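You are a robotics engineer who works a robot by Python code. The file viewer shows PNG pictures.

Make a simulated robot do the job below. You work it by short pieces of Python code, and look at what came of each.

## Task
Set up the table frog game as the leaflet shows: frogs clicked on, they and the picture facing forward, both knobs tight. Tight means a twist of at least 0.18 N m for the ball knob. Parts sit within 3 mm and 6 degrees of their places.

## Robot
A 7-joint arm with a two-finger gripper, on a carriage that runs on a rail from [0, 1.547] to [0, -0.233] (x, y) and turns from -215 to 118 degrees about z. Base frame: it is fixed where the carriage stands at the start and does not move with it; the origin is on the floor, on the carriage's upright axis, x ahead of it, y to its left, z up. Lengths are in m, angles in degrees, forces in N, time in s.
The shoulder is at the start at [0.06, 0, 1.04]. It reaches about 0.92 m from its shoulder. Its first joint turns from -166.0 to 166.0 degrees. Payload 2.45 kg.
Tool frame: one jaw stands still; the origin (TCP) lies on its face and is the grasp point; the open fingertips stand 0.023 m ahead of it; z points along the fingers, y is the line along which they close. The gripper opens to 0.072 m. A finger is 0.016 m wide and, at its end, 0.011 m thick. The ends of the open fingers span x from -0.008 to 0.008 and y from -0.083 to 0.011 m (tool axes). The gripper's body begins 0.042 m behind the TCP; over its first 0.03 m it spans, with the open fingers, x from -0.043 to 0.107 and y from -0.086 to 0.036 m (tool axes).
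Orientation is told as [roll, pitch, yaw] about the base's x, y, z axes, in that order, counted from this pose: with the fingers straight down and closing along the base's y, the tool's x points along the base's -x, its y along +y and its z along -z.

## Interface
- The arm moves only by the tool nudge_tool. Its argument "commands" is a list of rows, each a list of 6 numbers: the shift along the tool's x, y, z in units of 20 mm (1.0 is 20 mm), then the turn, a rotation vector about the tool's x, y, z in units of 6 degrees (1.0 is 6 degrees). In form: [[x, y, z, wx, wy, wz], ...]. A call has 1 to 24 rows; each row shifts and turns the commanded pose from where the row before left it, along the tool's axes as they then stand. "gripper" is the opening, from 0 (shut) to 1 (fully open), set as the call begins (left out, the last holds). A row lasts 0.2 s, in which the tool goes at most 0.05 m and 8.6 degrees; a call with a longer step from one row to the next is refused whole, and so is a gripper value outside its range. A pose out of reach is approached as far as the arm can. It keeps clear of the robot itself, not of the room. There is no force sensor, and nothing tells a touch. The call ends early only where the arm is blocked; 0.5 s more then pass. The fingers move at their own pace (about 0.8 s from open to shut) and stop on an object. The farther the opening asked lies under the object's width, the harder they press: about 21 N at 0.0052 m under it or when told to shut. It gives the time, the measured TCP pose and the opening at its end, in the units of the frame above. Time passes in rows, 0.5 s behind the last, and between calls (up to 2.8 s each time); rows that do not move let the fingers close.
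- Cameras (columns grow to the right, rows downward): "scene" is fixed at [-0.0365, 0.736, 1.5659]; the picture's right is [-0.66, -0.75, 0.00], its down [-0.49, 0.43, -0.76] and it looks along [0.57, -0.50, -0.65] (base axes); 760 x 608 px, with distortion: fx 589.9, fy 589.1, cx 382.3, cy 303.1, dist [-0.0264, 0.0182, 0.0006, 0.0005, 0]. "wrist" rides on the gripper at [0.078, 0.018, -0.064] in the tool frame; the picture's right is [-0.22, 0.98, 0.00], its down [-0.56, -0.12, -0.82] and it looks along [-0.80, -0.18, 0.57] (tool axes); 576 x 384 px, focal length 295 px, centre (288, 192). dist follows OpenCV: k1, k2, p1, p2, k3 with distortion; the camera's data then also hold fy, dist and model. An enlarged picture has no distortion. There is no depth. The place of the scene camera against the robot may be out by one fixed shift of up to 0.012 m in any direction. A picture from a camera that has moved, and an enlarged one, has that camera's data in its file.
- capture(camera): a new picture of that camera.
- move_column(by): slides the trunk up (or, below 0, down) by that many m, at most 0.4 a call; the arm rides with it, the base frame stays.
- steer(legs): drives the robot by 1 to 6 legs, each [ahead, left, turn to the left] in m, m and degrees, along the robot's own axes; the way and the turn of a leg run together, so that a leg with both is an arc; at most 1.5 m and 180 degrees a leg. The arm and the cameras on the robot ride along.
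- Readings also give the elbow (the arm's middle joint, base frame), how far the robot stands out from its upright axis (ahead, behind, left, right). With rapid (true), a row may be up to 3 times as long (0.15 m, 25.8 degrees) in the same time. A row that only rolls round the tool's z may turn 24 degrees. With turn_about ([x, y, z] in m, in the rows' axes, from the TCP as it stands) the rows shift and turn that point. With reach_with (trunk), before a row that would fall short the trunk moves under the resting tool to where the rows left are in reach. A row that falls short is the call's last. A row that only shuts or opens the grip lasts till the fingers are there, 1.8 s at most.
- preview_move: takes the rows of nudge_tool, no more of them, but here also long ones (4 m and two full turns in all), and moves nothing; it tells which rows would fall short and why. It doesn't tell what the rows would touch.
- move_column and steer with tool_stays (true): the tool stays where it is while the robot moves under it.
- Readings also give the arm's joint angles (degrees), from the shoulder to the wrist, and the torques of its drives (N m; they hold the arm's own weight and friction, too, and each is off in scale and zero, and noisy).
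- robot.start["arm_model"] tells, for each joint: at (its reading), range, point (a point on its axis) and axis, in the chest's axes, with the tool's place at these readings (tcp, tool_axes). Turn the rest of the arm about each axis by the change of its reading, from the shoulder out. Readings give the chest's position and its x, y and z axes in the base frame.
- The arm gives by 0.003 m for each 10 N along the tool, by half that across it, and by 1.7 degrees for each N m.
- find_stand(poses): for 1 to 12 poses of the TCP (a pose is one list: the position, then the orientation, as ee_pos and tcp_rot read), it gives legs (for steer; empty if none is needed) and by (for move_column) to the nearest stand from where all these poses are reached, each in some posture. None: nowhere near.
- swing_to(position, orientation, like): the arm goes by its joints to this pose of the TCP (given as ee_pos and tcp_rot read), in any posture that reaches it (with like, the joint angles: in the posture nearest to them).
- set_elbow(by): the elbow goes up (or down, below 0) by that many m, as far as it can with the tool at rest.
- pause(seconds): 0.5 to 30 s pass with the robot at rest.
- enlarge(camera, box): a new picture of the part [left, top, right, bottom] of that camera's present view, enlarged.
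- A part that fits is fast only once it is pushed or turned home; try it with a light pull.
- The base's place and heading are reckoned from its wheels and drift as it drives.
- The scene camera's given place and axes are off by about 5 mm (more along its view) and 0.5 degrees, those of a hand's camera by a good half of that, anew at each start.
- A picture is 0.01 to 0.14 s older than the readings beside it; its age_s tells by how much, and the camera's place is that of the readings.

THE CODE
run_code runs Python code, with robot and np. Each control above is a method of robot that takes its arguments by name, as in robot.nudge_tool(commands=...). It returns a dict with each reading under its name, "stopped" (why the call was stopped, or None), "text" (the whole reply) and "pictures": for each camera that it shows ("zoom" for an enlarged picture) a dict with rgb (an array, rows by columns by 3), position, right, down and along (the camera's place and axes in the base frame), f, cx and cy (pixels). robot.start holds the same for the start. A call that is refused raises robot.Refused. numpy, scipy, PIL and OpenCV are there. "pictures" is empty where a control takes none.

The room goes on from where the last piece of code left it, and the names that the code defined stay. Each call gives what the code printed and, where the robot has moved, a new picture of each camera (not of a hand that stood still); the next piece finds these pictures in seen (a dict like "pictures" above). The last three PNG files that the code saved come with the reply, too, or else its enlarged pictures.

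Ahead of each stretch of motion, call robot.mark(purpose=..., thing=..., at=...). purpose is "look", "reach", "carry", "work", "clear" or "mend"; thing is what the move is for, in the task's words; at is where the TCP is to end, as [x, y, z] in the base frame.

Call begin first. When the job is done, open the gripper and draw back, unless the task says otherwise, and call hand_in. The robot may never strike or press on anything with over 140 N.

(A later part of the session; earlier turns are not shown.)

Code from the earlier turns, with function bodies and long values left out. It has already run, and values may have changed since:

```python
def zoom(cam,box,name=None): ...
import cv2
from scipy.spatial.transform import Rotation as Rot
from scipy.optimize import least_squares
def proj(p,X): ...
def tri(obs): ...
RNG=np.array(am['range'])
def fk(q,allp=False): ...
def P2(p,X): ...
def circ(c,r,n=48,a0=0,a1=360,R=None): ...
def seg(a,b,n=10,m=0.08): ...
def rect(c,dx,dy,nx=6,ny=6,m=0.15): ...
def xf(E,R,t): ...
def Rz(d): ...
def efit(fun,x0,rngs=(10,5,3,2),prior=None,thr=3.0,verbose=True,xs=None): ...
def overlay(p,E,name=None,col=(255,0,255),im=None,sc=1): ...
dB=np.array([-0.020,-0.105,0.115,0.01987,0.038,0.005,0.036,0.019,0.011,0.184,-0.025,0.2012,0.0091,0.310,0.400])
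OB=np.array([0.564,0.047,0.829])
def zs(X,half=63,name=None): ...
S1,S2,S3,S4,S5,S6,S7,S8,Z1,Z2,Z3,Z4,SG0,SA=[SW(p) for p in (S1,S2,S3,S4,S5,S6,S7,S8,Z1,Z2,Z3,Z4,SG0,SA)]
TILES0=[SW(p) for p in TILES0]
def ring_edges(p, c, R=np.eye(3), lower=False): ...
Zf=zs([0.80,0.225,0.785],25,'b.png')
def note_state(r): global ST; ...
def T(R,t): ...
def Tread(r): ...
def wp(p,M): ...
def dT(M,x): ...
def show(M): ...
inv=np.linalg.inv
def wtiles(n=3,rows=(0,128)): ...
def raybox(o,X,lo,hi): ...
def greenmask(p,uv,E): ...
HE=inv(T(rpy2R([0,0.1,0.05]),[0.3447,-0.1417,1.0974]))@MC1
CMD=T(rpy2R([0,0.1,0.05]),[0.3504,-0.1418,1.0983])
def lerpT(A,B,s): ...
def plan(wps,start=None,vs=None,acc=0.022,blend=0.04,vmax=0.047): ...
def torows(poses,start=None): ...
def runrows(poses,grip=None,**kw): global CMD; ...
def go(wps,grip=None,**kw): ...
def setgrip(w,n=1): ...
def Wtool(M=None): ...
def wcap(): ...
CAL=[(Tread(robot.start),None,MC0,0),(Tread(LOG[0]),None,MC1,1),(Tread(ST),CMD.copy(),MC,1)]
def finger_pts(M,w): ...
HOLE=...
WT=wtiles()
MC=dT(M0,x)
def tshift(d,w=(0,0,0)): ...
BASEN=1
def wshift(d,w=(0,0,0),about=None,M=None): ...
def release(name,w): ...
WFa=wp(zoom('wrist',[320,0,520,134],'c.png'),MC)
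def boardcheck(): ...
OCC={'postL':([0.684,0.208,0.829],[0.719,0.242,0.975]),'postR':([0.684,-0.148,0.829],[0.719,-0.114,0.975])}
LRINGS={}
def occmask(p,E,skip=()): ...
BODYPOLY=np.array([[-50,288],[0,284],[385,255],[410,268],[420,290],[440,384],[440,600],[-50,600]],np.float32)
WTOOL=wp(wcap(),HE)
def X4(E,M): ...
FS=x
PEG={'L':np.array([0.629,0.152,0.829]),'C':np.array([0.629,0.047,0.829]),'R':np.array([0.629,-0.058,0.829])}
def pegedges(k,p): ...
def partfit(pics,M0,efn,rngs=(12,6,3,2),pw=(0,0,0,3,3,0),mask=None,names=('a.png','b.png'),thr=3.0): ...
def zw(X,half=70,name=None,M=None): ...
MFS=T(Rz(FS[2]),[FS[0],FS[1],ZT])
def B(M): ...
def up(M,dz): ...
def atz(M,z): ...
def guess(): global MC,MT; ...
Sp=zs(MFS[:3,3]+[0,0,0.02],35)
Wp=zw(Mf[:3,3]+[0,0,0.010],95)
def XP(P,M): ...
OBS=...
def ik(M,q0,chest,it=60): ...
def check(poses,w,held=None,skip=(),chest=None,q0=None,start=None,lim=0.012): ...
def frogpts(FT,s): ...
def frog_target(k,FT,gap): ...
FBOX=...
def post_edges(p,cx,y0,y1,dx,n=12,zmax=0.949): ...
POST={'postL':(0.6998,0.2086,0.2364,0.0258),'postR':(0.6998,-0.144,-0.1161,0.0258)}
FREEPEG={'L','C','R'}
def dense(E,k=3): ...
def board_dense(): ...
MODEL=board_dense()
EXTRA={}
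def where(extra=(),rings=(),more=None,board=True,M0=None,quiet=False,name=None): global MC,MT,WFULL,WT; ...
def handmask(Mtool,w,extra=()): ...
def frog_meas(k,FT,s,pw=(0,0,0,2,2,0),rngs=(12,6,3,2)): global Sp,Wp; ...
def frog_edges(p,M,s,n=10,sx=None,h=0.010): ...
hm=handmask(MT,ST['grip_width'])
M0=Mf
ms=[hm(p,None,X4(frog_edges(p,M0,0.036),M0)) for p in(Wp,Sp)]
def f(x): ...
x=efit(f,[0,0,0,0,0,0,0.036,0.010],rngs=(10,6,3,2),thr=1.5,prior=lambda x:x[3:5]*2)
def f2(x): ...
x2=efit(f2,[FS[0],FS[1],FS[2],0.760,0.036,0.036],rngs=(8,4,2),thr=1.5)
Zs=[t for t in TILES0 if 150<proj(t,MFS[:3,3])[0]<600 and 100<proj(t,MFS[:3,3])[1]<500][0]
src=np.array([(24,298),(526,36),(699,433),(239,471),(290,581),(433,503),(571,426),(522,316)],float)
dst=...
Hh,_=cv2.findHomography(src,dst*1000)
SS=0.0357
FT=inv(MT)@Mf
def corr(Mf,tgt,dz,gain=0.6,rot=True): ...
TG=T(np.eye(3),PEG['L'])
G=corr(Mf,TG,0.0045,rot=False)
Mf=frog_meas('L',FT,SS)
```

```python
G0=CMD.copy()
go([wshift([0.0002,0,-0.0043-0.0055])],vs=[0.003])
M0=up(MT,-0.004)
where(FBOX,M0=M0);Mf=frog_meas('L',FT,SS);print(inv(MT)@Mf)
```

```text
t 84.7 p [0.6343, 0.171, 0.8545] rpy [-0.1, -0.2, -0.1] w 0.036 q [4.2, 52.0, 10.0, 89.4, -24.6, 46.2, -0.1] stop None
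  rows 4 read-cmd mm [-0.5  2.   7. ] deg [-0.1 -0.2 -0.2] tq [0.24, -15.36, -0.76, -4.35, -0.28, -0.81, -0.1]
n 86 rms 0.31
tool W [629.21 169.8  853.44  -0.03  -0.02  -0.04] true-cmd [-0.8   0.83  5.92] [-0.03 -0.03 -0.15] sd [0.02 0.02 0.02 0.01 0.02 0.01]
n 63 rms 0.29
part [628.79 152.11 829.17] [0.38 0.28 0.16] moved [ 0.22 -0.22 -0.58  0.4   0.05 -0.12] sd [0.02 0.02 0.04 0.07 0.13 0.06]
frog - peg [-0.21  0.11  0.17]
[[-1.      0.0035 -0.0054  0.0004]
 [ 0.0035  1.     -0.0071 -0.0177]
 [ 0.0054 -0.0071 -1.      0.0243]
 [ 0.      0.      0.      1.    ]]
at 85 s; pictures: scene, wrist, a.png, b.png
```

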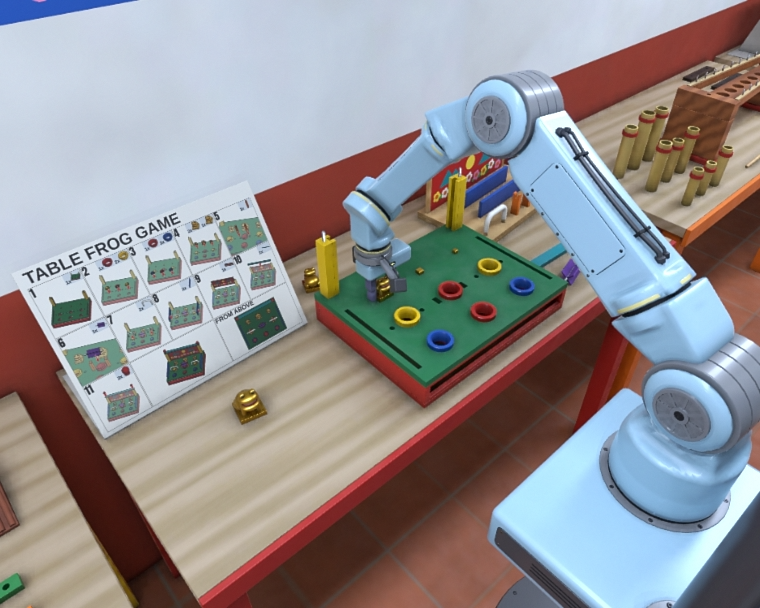

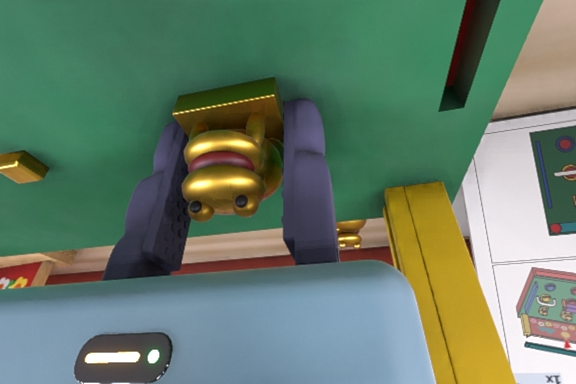

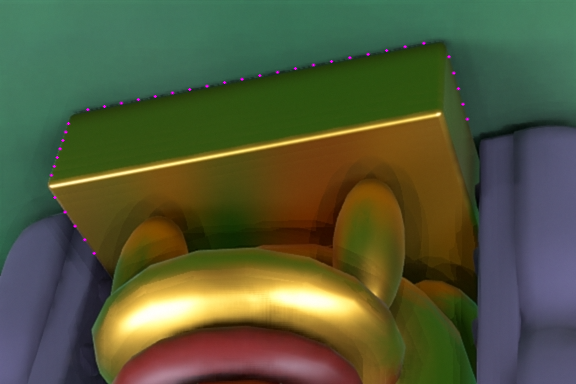

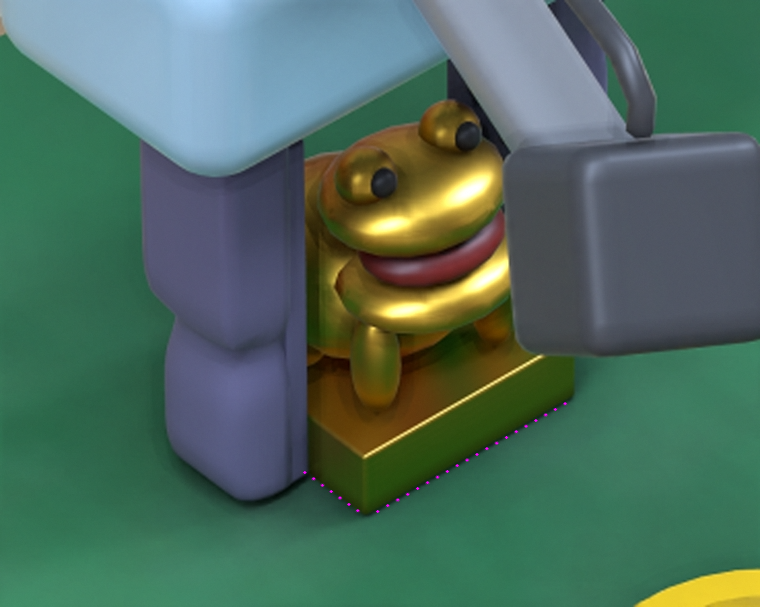

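```python
go([wshift([0,0,0.0059+0.0022])],vs=[0.004])
where(FBOX,M0=up(MT,0.001));Mf=frog_meas('L',inv(MT)@Mf,SS);print(inv(MT)@Mf)
```

```text
t 85.5 p [0.6343, 0.1709, 0.8544] rpy [-0.1, -0.1, -0.1] w 0.0354 q [4.2, 51.7, 10.0, 89.6, -24.5, 46.1, -0.1] stop None
  rows 3 read-cmd mm [-0.5  1.9 -1.2] deg [-0.1 -0.1 -0.2] tq [1.03, -25.17, 0.37, -7.51, -0.19, 0.04, -0.2]
n 85 rms 0.30
tool W [629.26 169.78 853.39  -0.07   0.03  -0.06] true-cmd [-0.75  0.81 -2.23] [-0.07  0.03 -0.17] sd [0.02 0.02 0.02 0.01 0.01 0.01]
n 63 rms 0.27
part [628.76 152.16 829.2 ] [0.52 0.25 0.29] moved [-0.03  0.05  0.03  0.14 -0.03  0.13] sd [0.02 0.02 0.04 0.07 0.13 0.06]
frog - peg [-0.24  0.16  0.2 ]
[[-1.      0.0061 -0.004   0.0005]
 [ 0.0061  0.9999 -0.0103 -0.0176]
 [ 0.0039 -0.0103 -0.9999  0.0242]
 [ 0.      0.      0.      1.    ]]
at 86 s; pictures: scene, wrist, a.png, b.png
```

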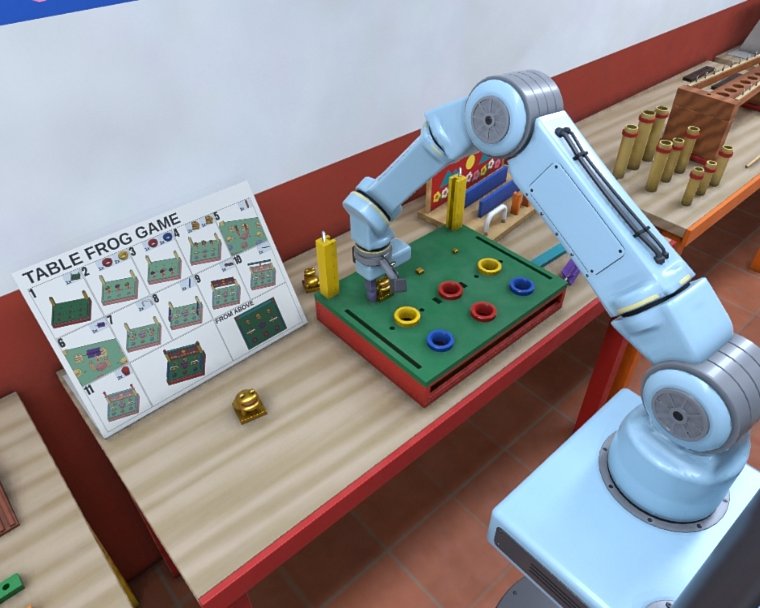

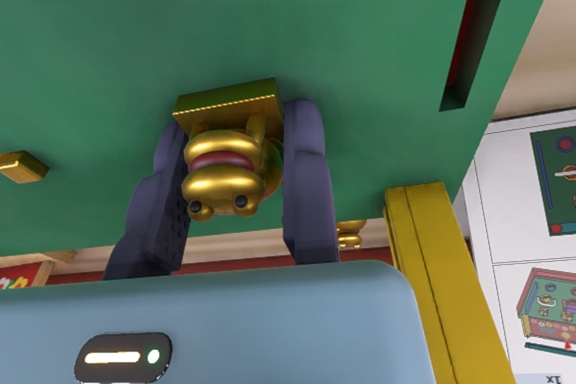

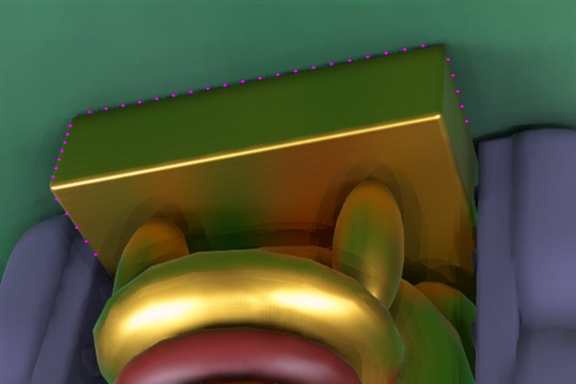

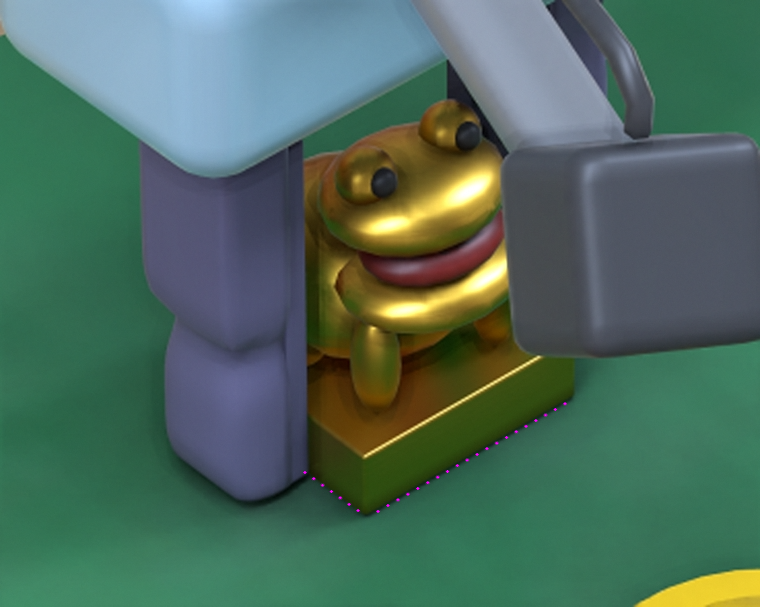

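```python
release('small frog',0.052)
OBS['frogL']=(np.eye(4),PEG['L']+[-.020,-.018,0],PEG['L']+[.018,.018,.048]);OCC['frogL']=OBS['frogL'][1:]
MFF=T(Rz(160),[0.8121,0.1905,0.7597])
MFF=partfit([Zf],MFF,lambda p,M:(lambda E:E[P2(p,XP(E[:,:3],M))[:,0]<640])(frog_edges(p,M,SS)),pw=(0,0,1e5,100,100,0),thr=1.5,names=('a.png',))
def fargrasp(al,dy=0.010,mis=0,gap=0.0015,zc=0.0012):
    a=np.radians(al);R=np.array([[0,np.cos(a),-np.sin(a)],[1,0,0],[0,-np.sin(a),-np.cos(a)]]).T
    tip=np.array([0.018+gap,dy,zc+0.008*np.sin(a)])
    return MFF@T(Rz(mis),[0,0,0])@T(R,tip-R[:,2]*0.023)
for al in(10,15,20,25):
  for mis in(0,6):
    G=B(fargrasp(al,mis=mis));wc=G[:3,3]-G[:3,2]*0.1816
    print(al,mis,show(G),'wrist',wc,'dist',[round(np.linalg.norm(wc-[0.06,0.149,z]),4) for z in(1.04,1.0,0.97)])
    q,e=ik(G,[0,80,0,30,0,70,100],np.array([0,0.149,1.0]),200)
    check([G],0.05,skip=('table',),chest=[0,0.149,1.0],q0=q,start=G,lim=0.025)
```

```text
t 86.1 p [0.6353, 0.171, 0.8563] rpy [0.0, -0.1, 0.1] w 0.0515 q [4.3, 51.7, 10.1, 89.5, -24.5, 46.3, -0.5] stop None
  rows 1 read-cmd mm [0.5 2.  0.7] deg [ 0.  -0.1 -0. ] tq [1.48, -22.83, -0.25, -5.99, -0.32, 0.3, -0.15]
n 39 rms 0.48
part [811.07 190.42 759.7 ] [ -0.     0.   161.34] moved [-1.03 -0.08  0.    0.   -0.    1.34] sd [0.05 0.03 0.   0.   0.   0.1 ]
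10 0 [792.92 183.4  784.94  -0.   -10.    71.34] wrist [0.7828 0.1535 0.9638] dist [np.float64(0.7269), np.float64(0.7238), np.float64(0.7229)]
1 rows; ik err 0.2186 q end [ -13.  100. -118.   33.   90.  117.  172.] min q4 33 min|q6| 117 q7 range 172.0 172.0
  close: [(('fore', 'postL'), np.float64(-15.9), 0), (('fore', 'studL'), np.float64(1.1), 0), (('cam', 'board'), np.float64(3.0), 0)]
10 6 [793.78 181.04 784.94  -0.   -10.    77.34] wrist [0.7869 0.1503 0.9638] dist [np.float64(0.7309), np.float64(0.7278), np.float64(0.7269)]
1 rows; ik err 0.2032 q end [ -12.   99. -118.   29.   90.  117.  172.] min q4 29 min|q6| 117 q7 range 172.0 172.0
  close: [(('fore', 'postL'), np.float64(-10.9), 0), (('fore', 'studL'), np.float64(5.3), 0), (('cam', 'board'), np.float64(10.7), 0)]
15 0 [792.29 181.54 785.19  -0.   -15.    71.34] wrist [0.7773 0.137  0.9606] dist [np.float64(0.7217), np.float64(0.7184), np.float64(0.7174)]
1 rows; ik err 0.2061 q end [ -14.  100. -113.   37.   90.  117.  172.] min q4 37 min|q6| 117 q7 range 172.0 172.0
  close: [(('fore', 'postL'), np.float64(-5.5), 0), (('cam', 'board'), np.float64(-3.7), 0), (('fore', 'studL'), np.float64(11.4), 0)]
15 6 [793.35 179.12 785.19  -0.   -15.    77.34] wrist [0.7831 0.1333 0.9606] dist [np.float64(0.7276), np.float64(0.7243), np.float64(0.7233)]
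1 rows; ik err 0.1918 q end [ -12.   99. -113.   32.   90.  117.  172.] min q4 32 min|q6| 117 q7 range 172.0 172.0
  close: [(('fore', 'postL'), np.float64(0.5), 0), (('cam', 'board'), np.float64(7.4), 0), (('fore', 'studL'), np.float64(16.7), 0)]
20 0 [791.68 179.73 785.25  -0.   -20.    71.34] wrist [0.7718 0.1209 0.9559] dist [np.float64(0.7173), np.float64(0.7137), np.float64(0.7125)]
1 rows; ik err 0.1947 q end [ -15.   99. -107.   40.   90.  117.  172.] min q4 40 min|q6| 117 q7 range 172.0 172.0
  close: [(('cam', 'board'), np.float64(-6.0), 0), (('fore', 'postL'), np.float64(5.1), 0), (('fore', 'studL'), np.float64(22.0), 0), (('fore', 'frogL'), np.float64(24.8), 0)]
20 6 [792.93 177.26 785.25  -0.   -20.    77.34] wrist [0.7793 0.1167 0.9559] dist [np.float64(0.7249), np.float64(0.7214), np.float64(0.7202)]
1 rows; ik err 0.1814 q end [ -12.   98. -108.   35.   90.  117.  172.] min q4 35 min|q6| 117 q7 range 172.0 172.0
  close: [(('cam', 'board'), np.float64(6.3), 0), (('fore', 'postL'), np.float64(10.9), 0)]
25 0 [791.09 177.97 785.13  -0.   -25.    71.34] wrist [0.7665 0.1053 0.9497] dist [np.float64(0.7136), np.float64(0.7097), np.float64(0.7082)]
1 rows; ik err 0.1839 q end [ -15.   98. -101.   42.   90.  116.  172.] min q4 42 min|q6| 116 q7 range 172.0 172.0
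  close: [(('cam', 'board'), np.float64(-7.3), 0), (('fore', 'postL'), np.float64(15.2), 0), (('fore', 'frogL'), np.float64(23.7), 0), (('body', 'board'), np.float64(23.9), 0)]
25 6 [792.52 175.45 785.13  -0.   -25.    77.34] wrist [0.7757 0.1006 0.9497] dist [np.float64(0.723), np.float64(0.7191), np.float64(0.7176)]
1 rows; ik err 0.1719 q end [ -12.   98. -102.   36.   90.  117.  172.] min q4 36 min|q6| 117 q7 range 172.0 172.0
  close: [(('cam', 'board'), np.float64(5.4), 0), (('fore', 'postL'), np.float64(21.3), 0), (('fore', 'frogL'), np.float64(24.7), 0)]
at 86 s; pictures: scene, wrist, a.png
```

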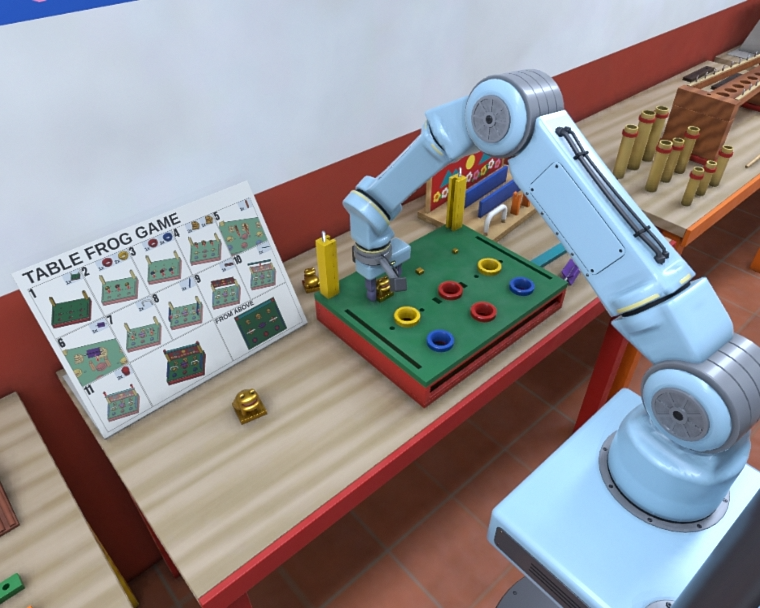

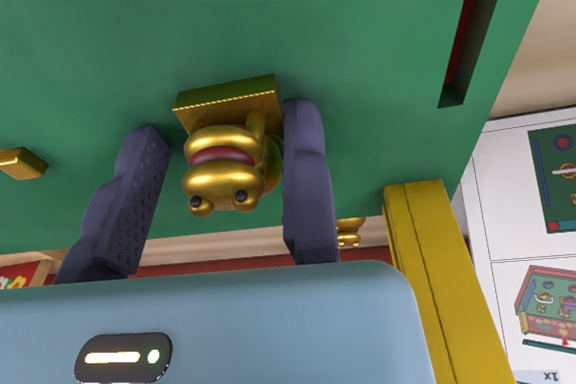

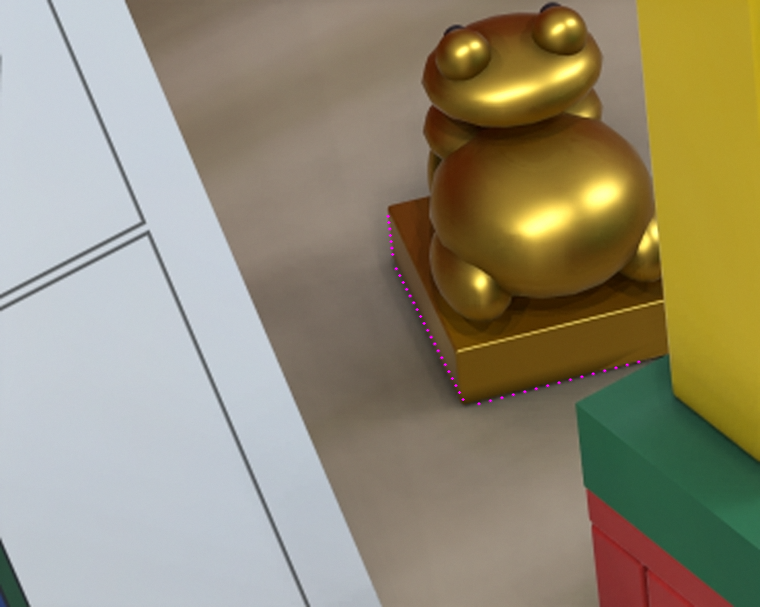

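```python
def ik(M,q0,chest,it=60):
    q=np.array(q0,float);tp=M[:3,3]-chest
    for _ in range(it):
        p,R,ps,axs=fk(q,True);e=np.r_[tp-p,Rot.from_matrix(M[:3,:3]@R.T).as_rotvec()*0.2]
        if np.linalg.norm(e)<2e-5: break
        J=np.vstack([np.cross(axs,p-ps).T,axs.T*0.2]);Ji=J.T@np.linalg.inv(J@J.T+2e-5*np.eye(6));dq=np.degrees(Ji@e)
        if _<10: dq+=(np.eye(7)-Ji@J)@np.array([0,0,0.3*(10-q[2]),0,0,0,0])
        q=np.clip(q+dq*min(1,8/np.abs(dq).max()),RNG[:,0],RNG[:,1])
    return q,np.linalg.norm(e)
OBS['frogF']=(MFF,[-.020,-.018,0],[.018,.018,.048])
for al,mis in((8,3),(12,5),(15,5),(15,8),(20,8)):
    G=B(fargrasp(al,mis=mis,gap=0.003));G1=up(G,0.012)
    ps=plan([wshift([0,0.002,0.003]),wshift([0,0.002,0.075]),lerpT(wshift([0.04,-0.07,0.09]),atz(G,0.94),0.5),atz(G,0.90),G1,G],blend=[0.002,0.03,0.04,0.03,0.003])
    print('==',al,mis);check(ps,0.052,skip=('table','frogF'),lim=0.03)
    print(robot.preview_move(commands=torows(ps)[:24])['text'])
```

```text
== 8 3
17 rows; ik err 0.0000 q end [  1.  85.  11.  25. -26.  81. -97.] min q4 25 min|q6| 47 q7 range -97.0 -1.0
  close: [(('fix', 'frogL'), np.float64(-0.4), 0), (('mov', 'board'), np.float64(6.2), 0), (('fix', 'board'), np.float64(6.2), 0), (('cam', 'board'), np.float64(8.4), 16), (('mov', 'frogL'), np.float64(15.0), 0), (('fore', 'postL'), np.float64(17.7), 16), (('body', 'frogL'), np.float64(23.2), 0), (('fore', 'studL'), np.float64(26.0), 16), (('wrist', 'postL'), np.float64(28.5), 16), (('body', 'postL'), np.float64(28.7), 2)]
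every row is in reach
== 12 5
17 rows; ik err 0.0000 q end [   3.   84.   11.   27.  -21.   78. -101.] min q4 27 min|q6| 47 q7 range -101.0 -1.0
  close: [(('fix', 'frogL'), np.float64(-0.4), 0), (('cam', 'board'), np.float64(5.2), 16), (('mov', 'board'), np.float64(6.3), 0), (('fix', 'board'), np.float64(6.3), 0), (('mov', 'frogL'), np.float64(15.0), 0), (('body', 'frogL'), np.float64(23.3), 0), (('body', 'postL'), np.float64(28.6), 2), (('fore', 'postL'), np.float64(29.5), 16)]
every row is in reach
== 15 5
17 rows; ik err 0.0000 q end [   4.   83.   11.   30.  -17.   76. -102.] min q4 30 min|q6| 47 q7 range -102.0 -1.0
  close: [(('fix', 'frogL'), np.float64(-0.4), 0), (('cam', 'board'), np.float64(3.9), 16), (('mov', 'board'), np.float64(6.3), 0), (('fix', 'board'), np.float64(6.3), 0), (('mov', 'frogL'), np.float64(15.0), 0), (('body', 'frogL'), np.float64(23.3), 0), (('body', 'postL'), np.float64(28.6), 2)]
every row is in reach
== 15 8
17 rows; ik err 0.0000 q end [   4.   85.   11.   26.  -18.   79. -106.] min q4 26 min|q6| 47 q7 range -106.0 -1.0
  close: [(('fix', 'frogL'), np.float64(-0.4), 0), (('mov', 'board'), np.float64(6.4), 0), (('fix', 'board'), np.float64(6.4), 0), (('cam', 'board'), np.float64(10.1), 16), (('mov', 'frogL'), np.float64(15.0), 0), (('body', 'frogL'), np.float64(23.4), 0), (('body', 'postL'), np.float64(28.5), 2)]
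every row is in reach
== 20 8
17 rows; ik err 0.0000 q end [   5.   84.   11.   29.  -12.   77. -109.] min q4 29 min|q6| 47 q7 range -109.0 -1.0
  close: [(('fix', 'frogL'), np.float64(-0.4), 0), (('mov', 'board'), np.float64(6.5), 0), (('fix', 'board'), np.float64(6.5), 0), (('cam', 'board'), np.float64(9.2), 16), (('mov', 'frogL'), np.float64(15.0), 0), (('body', 'frogL'), np.float64(23.5), 0), (('body', 'postL'), np.float64(28.5), 2)]
every row is in reach
at 86 s; pictures: scene, wrist
```

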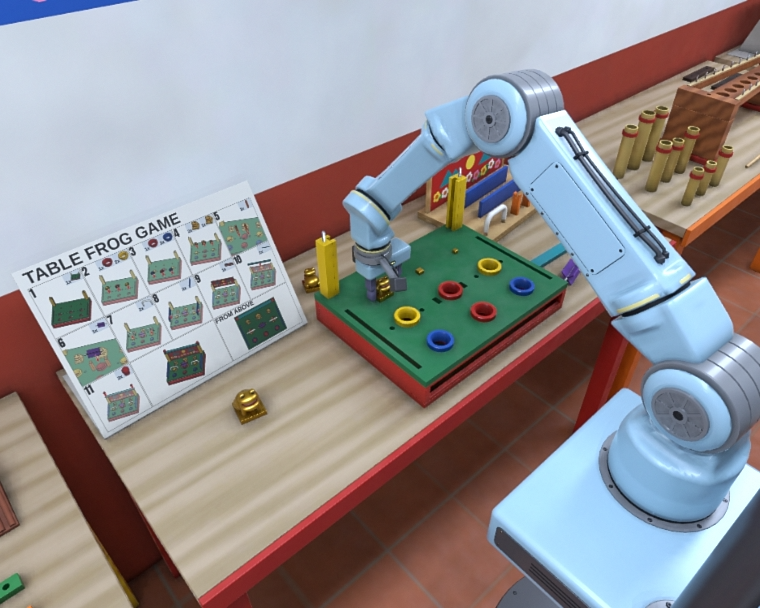

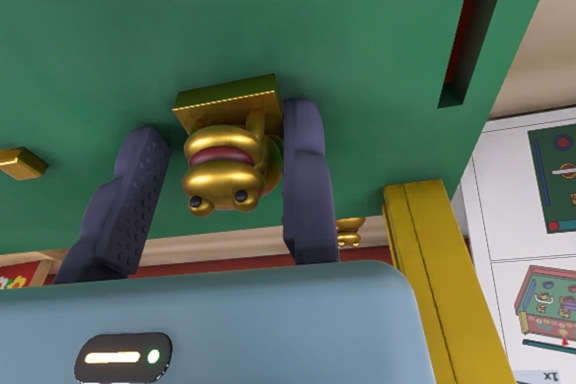

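```python
G=B(fargrasp(9,dy=0.009,mis=3,gap=0.0045));G1=up(G,0.013)
ps=plan([wshift([0,0.003,0.002]),wshift([0,0.003,0.075]),lerpT(wshift([0.04,-0.07,0.09]),atz(G,0.94),0.5),atz(G,0.90),up(G1,0.02),G1],blend=[0.002,0.03,0.04,0.03,0.003],vs=[None,None,None,None,None,0.012])
check(ps,0.052,skip=('table',),lim=0.025)
robot.mark(purpose='reach',thing='small frog',at=list(G[:3,3]))
runrows(ps)
guess()
Wp=zw(MFF[:3,3]+[0,0,0.012],110)
Mf=partfit([Wp],MFF,lambda p,M:frog_edges(p,M,SS),rngs=(18,9,4,2),pw=(0,0,300,30,30,3),mask=handmask(MT,ST['grip_width']),thr=2)
print(inv(MT)@Mf, inv(Wtool())@MFF,sep='\n')
Sp=zs(MFF[:3,3]+[-0.02,-0.02,0.05],55);overlay(Sp,finger_pts(MT,ST['grip_width']),'b.png')
```

```text
17 rows; ik err 0.0000 q end [  2.  82.  11.  29. -25.  79. -96.] min q4 29 min|q6| 47 q7 range -97.0 -1.0
  close: [(('fix', 'frogL'), np.float64(-0.0), 0), (('fix', 'frogF'), np.float64(3.6), 16), (('mov', 'board'), np.float64(6.1), 0), (('fix', 'board'), np.float64(6.1), 0), (('mov', 'frogF'), np.float64(9.5), 16), (('mov', 'frogL'), np.float64(14.0), 0), (('cam', 'board'), np.float64(15.0), 16), (('body', 'frogL'), np.float64(23.1), 0)]
t 89.9 p [0.7919, 0.1821, 0.8005] rpy [0.0, -9.0, 74.2] w 0.0515 q [4.9, 83.7, 25.4, 27.7, -40.6, 80.5, -92.9] stop None
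  rows 17 read-cmd mm [ 1.1 -2.3  2.6] deg [-0.    0.   -0.14] tq [-0.7, -26.91, 2.0, -6.83, 0.16, -0.09, -0.15]
n 33 rms 0.44
part [814.36 193.45 754.63] [ -0.    -0.   160.99] moved [ 3.29  3.03 -5.07  0.    0.   -0.36] sd [0.1  0.09 0.14 0.01 0.01 0.13]
[[-0.0553  0.9861 -0.1564 -0.0099]
 [ 0.9984  0.056  -0.0001 -0.0243]
 [ 0.0087 -0.1562 -0.9877  0.0462]
 [ 0.      0.      0.      1.    ]]
[[-0.0517  0.9863 -0.1564 -0.0065]
 [ 0.9986  0.0523 -0.     -0.0225]
 [ 0.0082 -0.1562 -0.9877  0.0397]
 [ 0.      0.      0.      1.    ]]
at 90 s; pictures: scene, wrist, a.png, b.png
```

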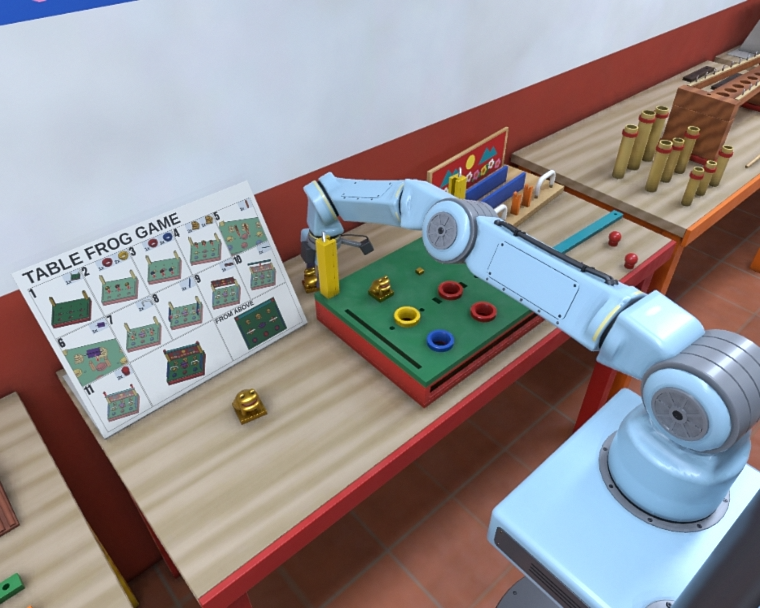

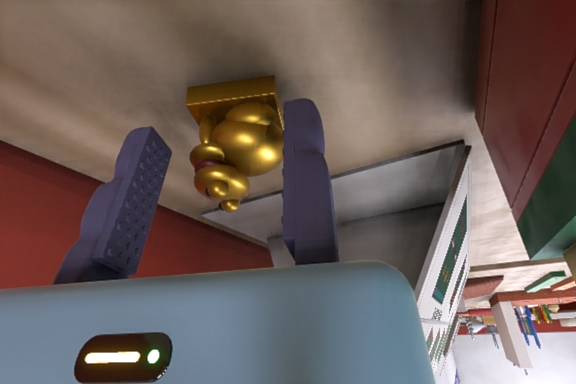

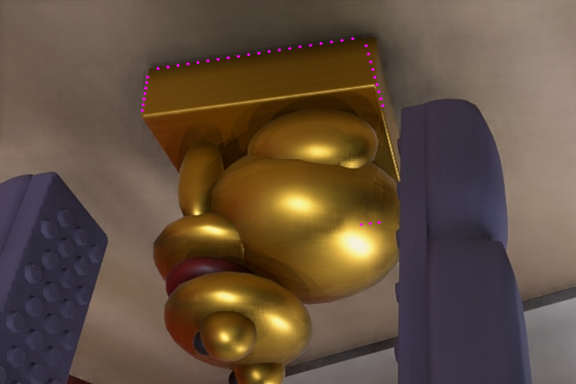

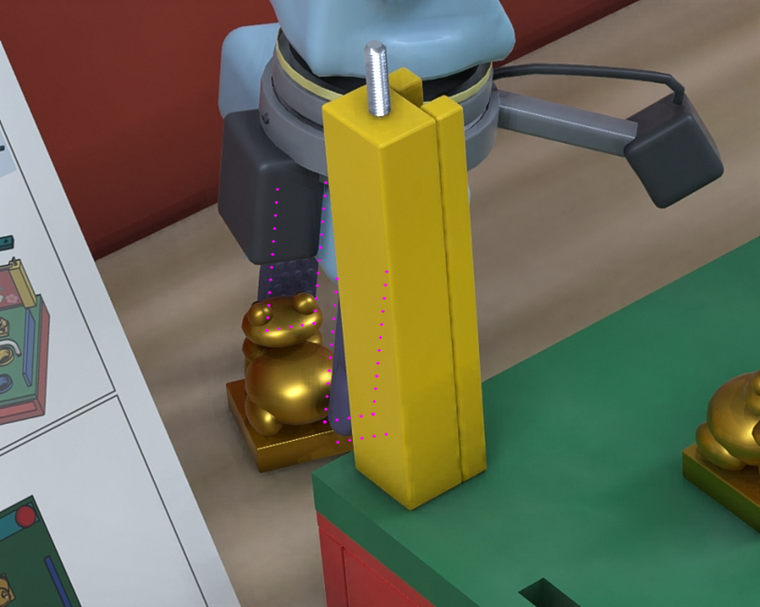

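```python
def pnp(obs,M0,pw=(0,0,0,3,3,0)):
    pw=np.array(pw,float)
    def r(x):
        M=dT(M0,x);return np.concatenate([proj(p,XP(np.array([X],float),M)[0])-uv for p,X,uv in obs]+[x*pw])
    s=least_squares(r,np.zeros(6),x_scale=[1e-3]*3+[1]*3);print('pnp',(s.x*[1e3,1e3,1e3,1,1,1]).round(2),s.fun[:-6].round(1));return dT(M0,s.x)
h=0.0178
Mf=pnp([(Wp,(-h,h,0),(147,68)),(Wp,(h,h,0),(375,37)),(Wp,(-h,h,.0098),(142,116)),(Wp,(h,h,.0098),(375,85))],MFF,pw=(0,0,0,30,30,1))
Mf=partfit([Wp],Mf,lambda p,M:frog_edges(p,M,SS),rngs=(4,2),pw=(0,0,0,30,30,3),mask=handmask(MT,ST['grip_width']),thr=2)
print(inv(MT)@Mf)
back=np.vstack([seg([0.719,0.13,0.815],[0.719,0.247,0.815],30),seg([0.719,0.247,0.765],[0.719,0.247,0.828],20),seg([0.719,0.13,0.7605],[0.719,0.247,0.7605],30)])
Mt2=MFF@inv(inv(MT)@Mf);print('tool from frog',show(Mt2),show(Wtool()),show(Wtool(Tread(ST))))
overlay(wp(wcap(),Mt2@HE),back,'b.png',sc=2)
```

```text
pnp [ 0.27  0.46 -1.41  0.   -0.   -1.3 ] [ 1.4 -0.3 -0.6 -0.9 -1.   0.6  0.3  0.6]
n 38 rms 0.30
part [811.6  191.1  758.09] [ -0.     0.   160.08] moved [ 0.26  0.22 -0.21  0.   -0.    0.04] sd [0.06 0.06 0.08 0.01 0.01 0.06]
[[-0.0709  0.9851 -0.1564 -0.0075]
 [ 0.9974  0.0718  0.     -0.0223]
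 [ 0.0112 -0.156  -0.9877  0.0423]
 [ 0.      0.      0.      1.    ]]
tool from frog [785.98 182.44 800.27   0.    -9.    75.46] [786.01 184.36 797.87  -0.    -9.    74.34] [787.1 182.1 800.5  -0.   -9.   74.2]
at 90 s; pictures: a.png, b.png
```

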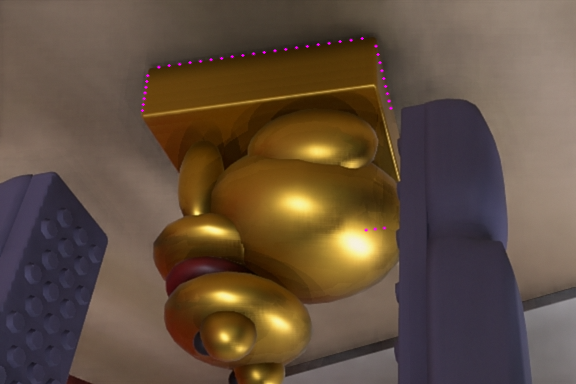

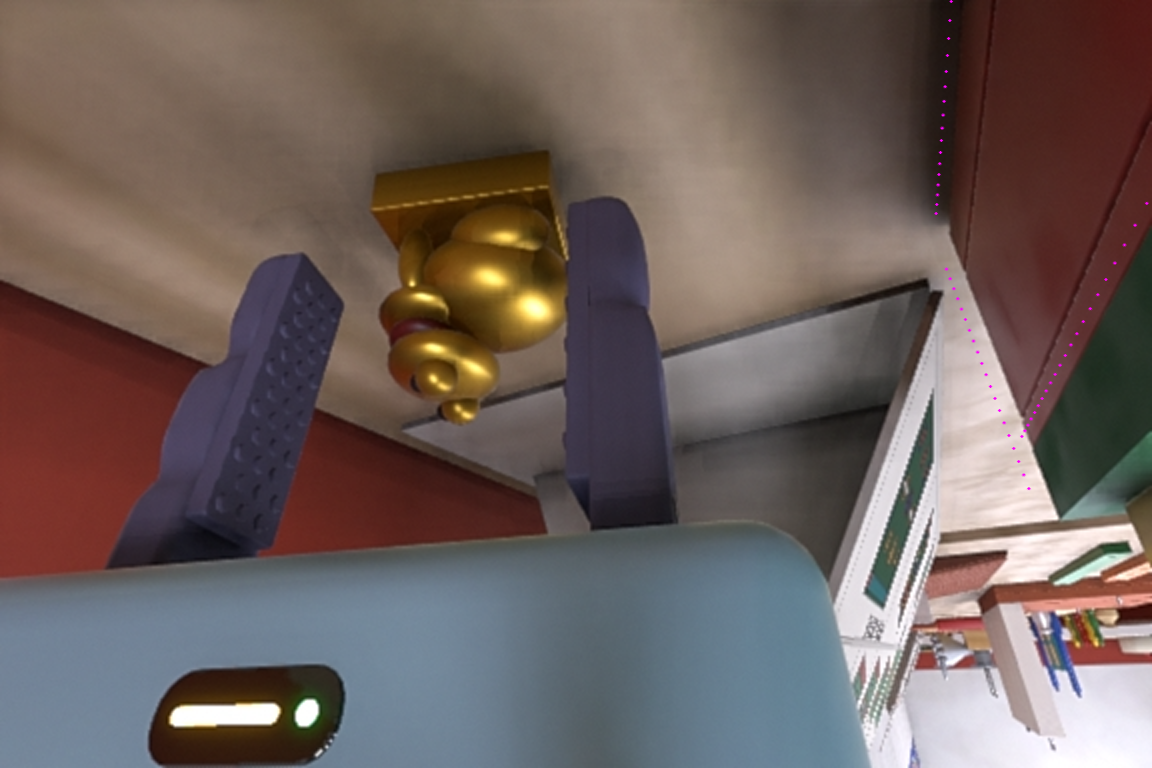

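```python
_M=MFF.copy();MFF=Mf.copy();Gd=fargrasp(9,dy=0.009,mis=3.6,gap=0.002);MFF=_M
rel=inv(MT)@Gd;print(rel)
G=CMD@rel;G[2,3]+=0.0006;G[1,3]-=0.0005
ps=plan([up(G,0.006),G],vs=[0.005,0.004],blend=0.002)
check(ps,0.046,skip=('frogF',),lim=0.02)
runrows(ps,0.046)
def frog_in_tool(FT0,s=None,half=100,rngs=(8,4,2),pw=(0,0,0,30,30,1)):
    s=SS if s is None else s
    guess();Mf=MT@FT0
    global Wp
    Wp=zw(Mf[:3,3]+[0,0,0.008],half)
    Mf=partfit([Wp],Mf,lambda p,M:frog_edges(p,M,s),rngs=rngs,pw=pw,mask=handmask(MT,ST['grip_width']),thr=2)
    FT=inv(MT)@Mf;print(FT);return FT
FT=frog_in_tool(inv(Gd)@Mf,rngs=(12,6,3,2))
tips=XP(np.array([[.008,0,.023],[-.008,0,.023]]),inv(FT));print('tips in frog frame',tips)
```

```text
[[ 1.     -0.0089 -0.      0.0008]
 [ 0.0089  1.     -0.0014 -0.0022]
 [ 0.      0.0014  1.      0.0155]
 [ 0.      0.      0.      1.    ]]
4 rows; ik err 0.0000 q end [  2.  86.  12.  24. -27.  80. -96.] min q4 24 min|q6| 79 q7 range -96.0 -95.0
  close: [(('fix', 'table'), np.float64(-0.9), 3), (('mov', 'table'), np.float64(-0.9), 3), (('cam', 'board'), np.float64(6.0), 3), (('fore', 'postL'), np.float64(17.9), 3)]
t 91.0 p [0.7943, 0.1844, 0.7839] rpy [0.0, -9.0, 74.2] w 0.0456 q [4.1, 86.2, 25.2, 24.3, -40.7, 81.2, -93.8] stop None
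  rows 4 read-cmd mm [ 1.  -0.4  0.8] deg [-0.    0.    0.37] tq [-0.84, -25.85, 2.03, -6.27, 0.31, 0.14, -0.1]
n 31 rms 0.23
part [812.23 189.98 759.5 ] [ -0.    -0.   160.11] moved [ 0.74 -1.39  1.36  0.    0.   -0.49] sd [0.07 0.06 0.08 0.01 0.01 0.07]
[[-0.0705  0.9852 -0.1564 -0.0076]
 [ 0.9974  0.0714 -0.     -0.0211]
 [ 0.0111 -0.156  -0.9877  0.0253]
 [ 0.      0.      0.      1.    ]]
tips in frog frame [[ 0.0199  0.0172 -0.0002]
 [ 0.021   0.0015  0.0023]]
at 91 s; pictures: scene, wrist, a.png
```

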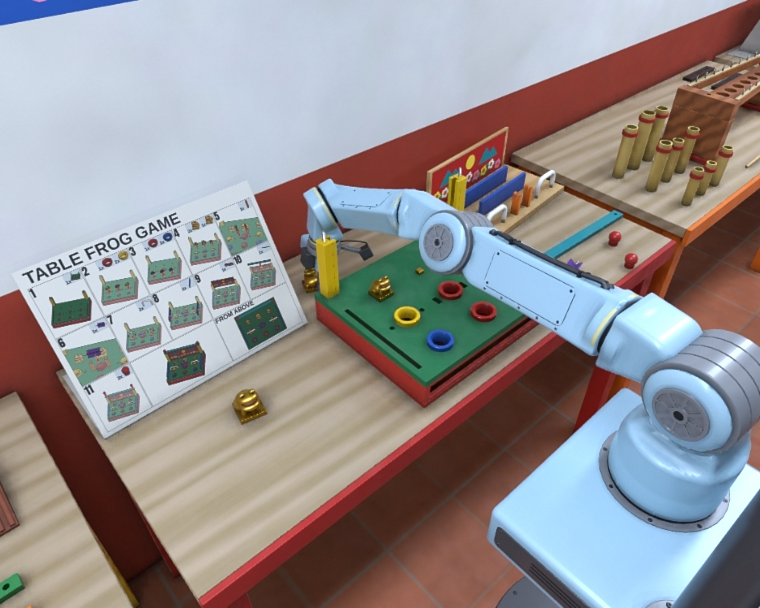

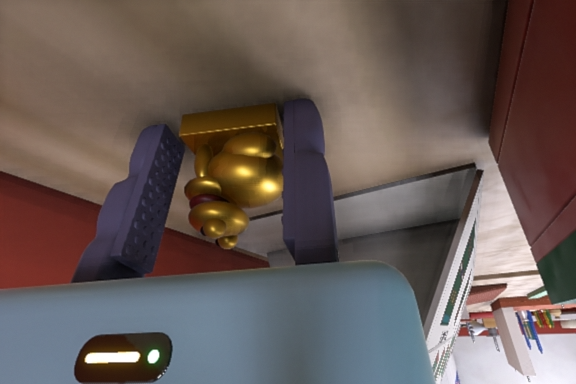

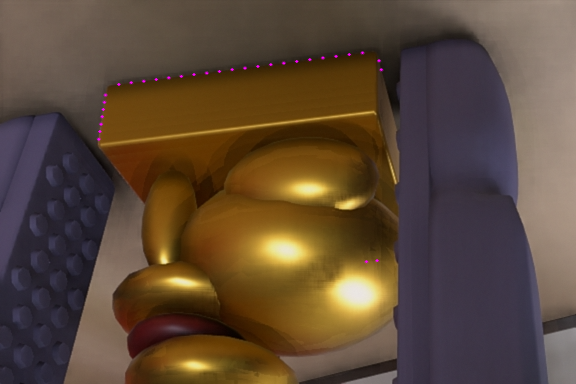

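```python
G=wshift([0,0,0.0013],M=tshift([0,-0.001,0]))
go([G],vs=[0.002])
setgrip(0.029)
FT0=FT@T(Rz(4),[0,0,-0.0013]);FT0[1,3]=-0.0178
FT=frog_in_tool(FT0,rngs=(14,7,3,2),pw=(0,0,0,1,1,0.3))
tips=XP(np.array([[.008,0,.023],[-.008,0,.023]]),inv(FT));print('tips in frog frame',tips)
```

```text
t 91.6 p [0.7949, 0.1845, 0.7846] rpy [0.0, -9.0, 74.2] w 0.0456 q [3.7, 86.9, 25.0, 22.4, -40.9, 82.5, -94.7] stop None
  rows 2 read-cmd mm [ 0.6 -0.   0.2] deg [-0.    0.    0.37] tq [-0.69, -26.54, 1.67, -7.32, 0.16, 0.0, -0.17]
t 92.1 p [0.7947, 0.1844, 0.7845] rpy [0.0, -9.0, 73.7] w 0.0388 q [3.7, 86.7, 25.0, 22.8, -40.8, 82.2, -94.0] stop None
  rows 1 read-cmd mm [ 0.4 -0.1  0.1] deg [-0.    0.   -0.13] tq [-0.68, -26.36, 1.86, -7.32, 0.18, 0.05, -0.19]
n 6 rms 0.30
part [740.1  132.68 833.03] [ -0.23  -0.35 163.54] moved [-69.82 -57.82  73.73   0.32   0.27  -0.07] sd [0.42 0.35 0.44 0.19 0.23 0.19]
[[-0.0037  0.9883 -0.1524  0.0552]
 [ 1.      0.0028 -0.0062  0.033 ]
 [-0.0057 -0.1524 -0.9883 -0.058 ]
 [ 0.      0.      0.      1.    ]]
tips in frog frame [[-0.0333 -0.0591 -0.0726]
 [-0.0332 -0.0749 -0.0702]]
at 92 s; pictures: scene, wrist, a.png
```

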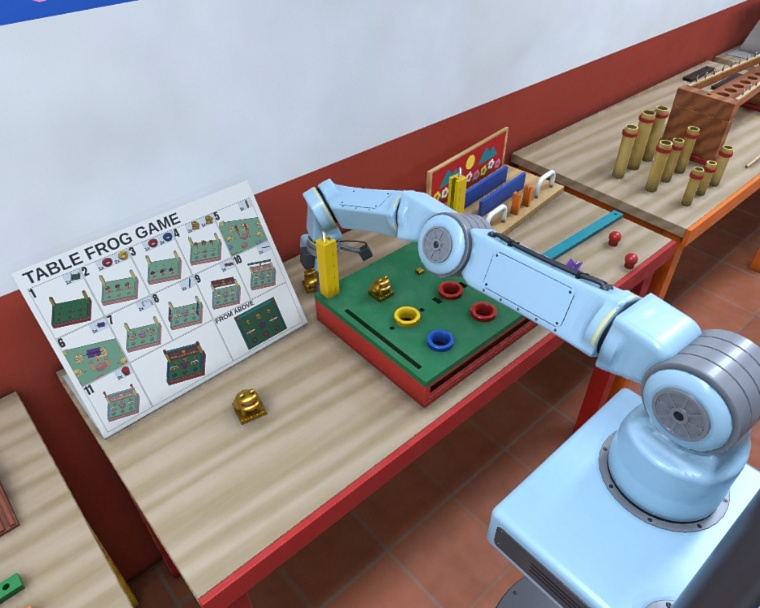

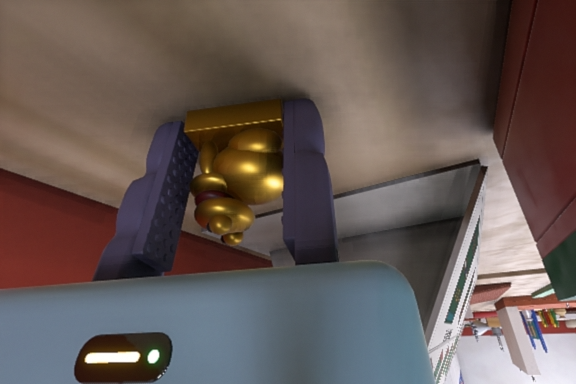

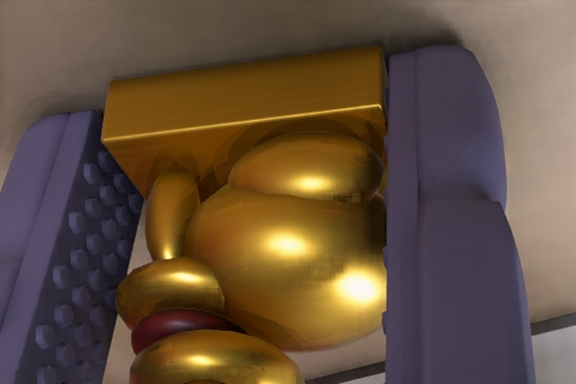

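```python
Mf=pnp([(Wp,(-h,h,0),(112,81)),(Wp,(h,h,0),(379,44)),(Wp,(-h,h,.0098),(101,140)),(Wp,(h,h,.0098),(379,105))],MT@FT0,pw=(0,0,0,1,1,0.3))
Mf=partfit([Wp],Mf,lambda p,M:frog_edges(p,M,SS),rngs=(3,2),pw=(300,300,300,1,1,1),mask=handmask(MT,ST['grip_width']),thr=2)
FT=inv(MT)@Mf;print(FT)
tips=XP(np.array([[.008,0,.023],[-.008,0,.023],[.008,-.0388,.023],[-.008,-.0388,.023]]),inv(FT));print('tips in frog frame',tips)
p=zoom('wrist',[160,90,320,260],'b.png');p=zs(MFF[:3,3]+[0,0,0.02],25,'c.png')
```

```text
pnp [ 1.06 -0.11 -0.08  1.12  0.38 -2.76] [-0.3 -0.5 -0.4 -0.2  0.4  0.5  0.2  0.2]
n 27 rms 0.12
part [811.21 190.22 759.31] [ -0.85  -0.74 160.68] moved [ 0.24 -0.17  0.1  -0.08  0.06 -0.17] sd [0.6  0.49 0.63 0.26 0.22 0.2 ]
[[-0.054   0.9885 -0.1411 -0.0075]
 [ 0.9985  0.0528 -0.0121 -0.0191]
 [-0.0045 -0.1415 -0.9899  0.0266]
 [ 0.      0.      0.      1.    ]]
tips in frog frame [[ 0.0183  0.0168  0.0011]
 [ 0.0191  0.001   0.0034]
 [-0.0205  0.0148  0.0016]
 [-0.0196 -0.001   0.0039]]
at 92 s; pictures: a.png, b.png, c.png
```

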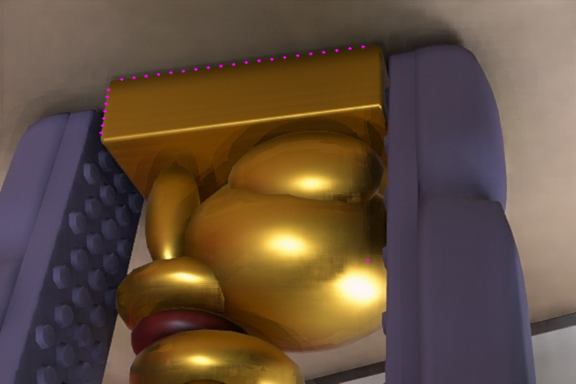

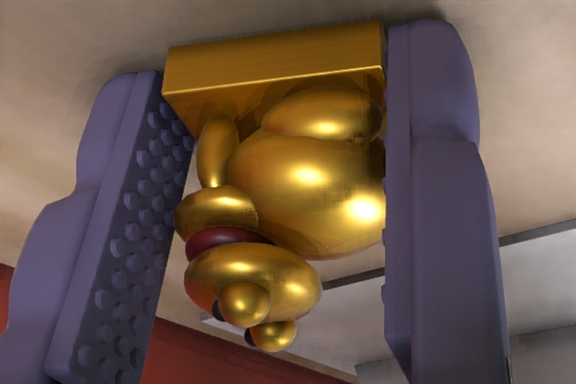

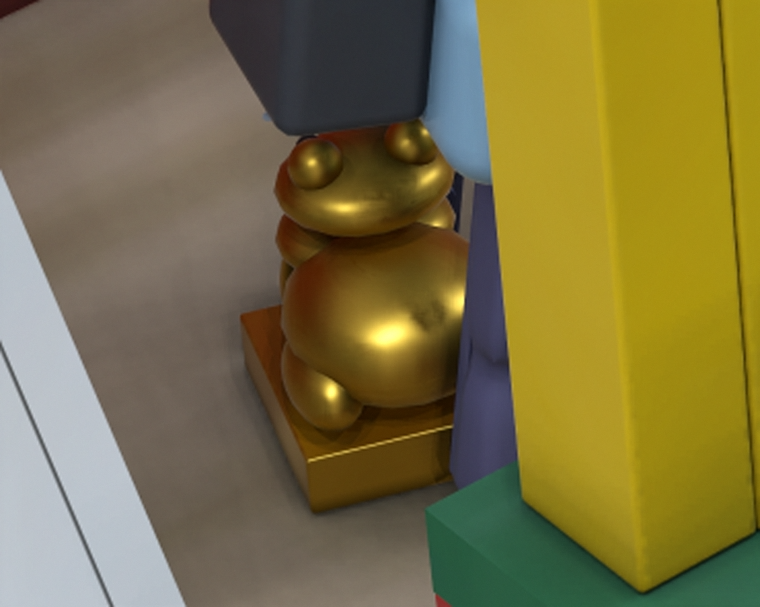

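```python
OBS.pop('frogF')
GR=frog_target('R',FT,0.0115);print(show(GR))
Mid=lerpT(CMD,GR,0.25);Mid[:3,3]=[0.765,0.115,0.925]
ps=plan([up(CMD,0.012),wshift([0,-0.004,0.10]),Mid],blend=[0.003,0.03],vs=[0.008,None,None])
d=check(ps,0.039,frogpts(FT,0.036),skip=('table',),lim=0.025)
ps2=plan([atz(GR,0.91),up(GR,0.008),GR],start=Mid,blend=[0.02,0.002],vs=[None,None,0.008])
d2=check(ps2,0.039,frogpts(FT,0.036),skip=('table',),lim=0.025,start=Mid,q0=check.q)
if d>0.004 and d2>0.004:
    robot.mark(purpose='carry',thing='small frog',at=list(up(GR,-0.0115)[:3,3]))
    runrows(ps)
    FT1=frog_in_tool(FT,rngs=(6,3,2),pw=(300,300,300,1,1,1))
    p=zs(Wtool()[:3,3],35,'b.png')
```

```text
[652.61 -45.82 865.54  -0.7   -8.11 -86.87]
11 rows; ik err 0.0000 q end [  7.  61.   7.  53. -20.  69. -56.] min q4 24 min|q6| 69 q7 range -98.0 -56.0
  close: [(('cam', 'board'), np.float64(9.1), 0), (('fore', 'postL'), np.float64(22.1), 0)]
19 rows; ik err 0.0000 q end [ 20.  55.   7.  78. -33.  54.  70.] min q4 54 min|q6| 54 q7 range -54.0 70.0
  close: [(('held', 'board'), np.float64(11.5), 18), (('fix', 'board'), np.float64(12.5), 18), (('mov', 'board'), np.float64(13.1), 18)]
t 94.8 p [0.7646, 0.1153, 0.9248] rpy [0.3, -8.4, 33.6] w 0.0388 q [12.8, 62.2, 21.6, 53.4, -35.4, 70.7, -49.2] stop None
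  rows 11 read-cmd mm [-0.4  0.3 -0.2] deg [-0.01  0.28  0.02] tq [-1.14, -25.82, 2.53, -8.09, 0.14, -0.18, -0.1]
n 28 rms 0.25
part [779.42 105.71 900.04] [ -0.28  -1.09 120.56] moved [-0.59  0.18  0.41  0.1   0.01 -0.06] sd [0.15 0.04 0.14 0.22 0.28 0.21]
[[-0.0552  0.9886 -0.1403 -0.0072]
 [ 0.9985  0.0538 -0.0135 -0.0186]
 [-0.0058 -0.1408 -0.99    0.0261]
 [ 0.      0.      0.      1.    ]]
at 95 s; pictures: scene, wrist, a.png, b.png
```

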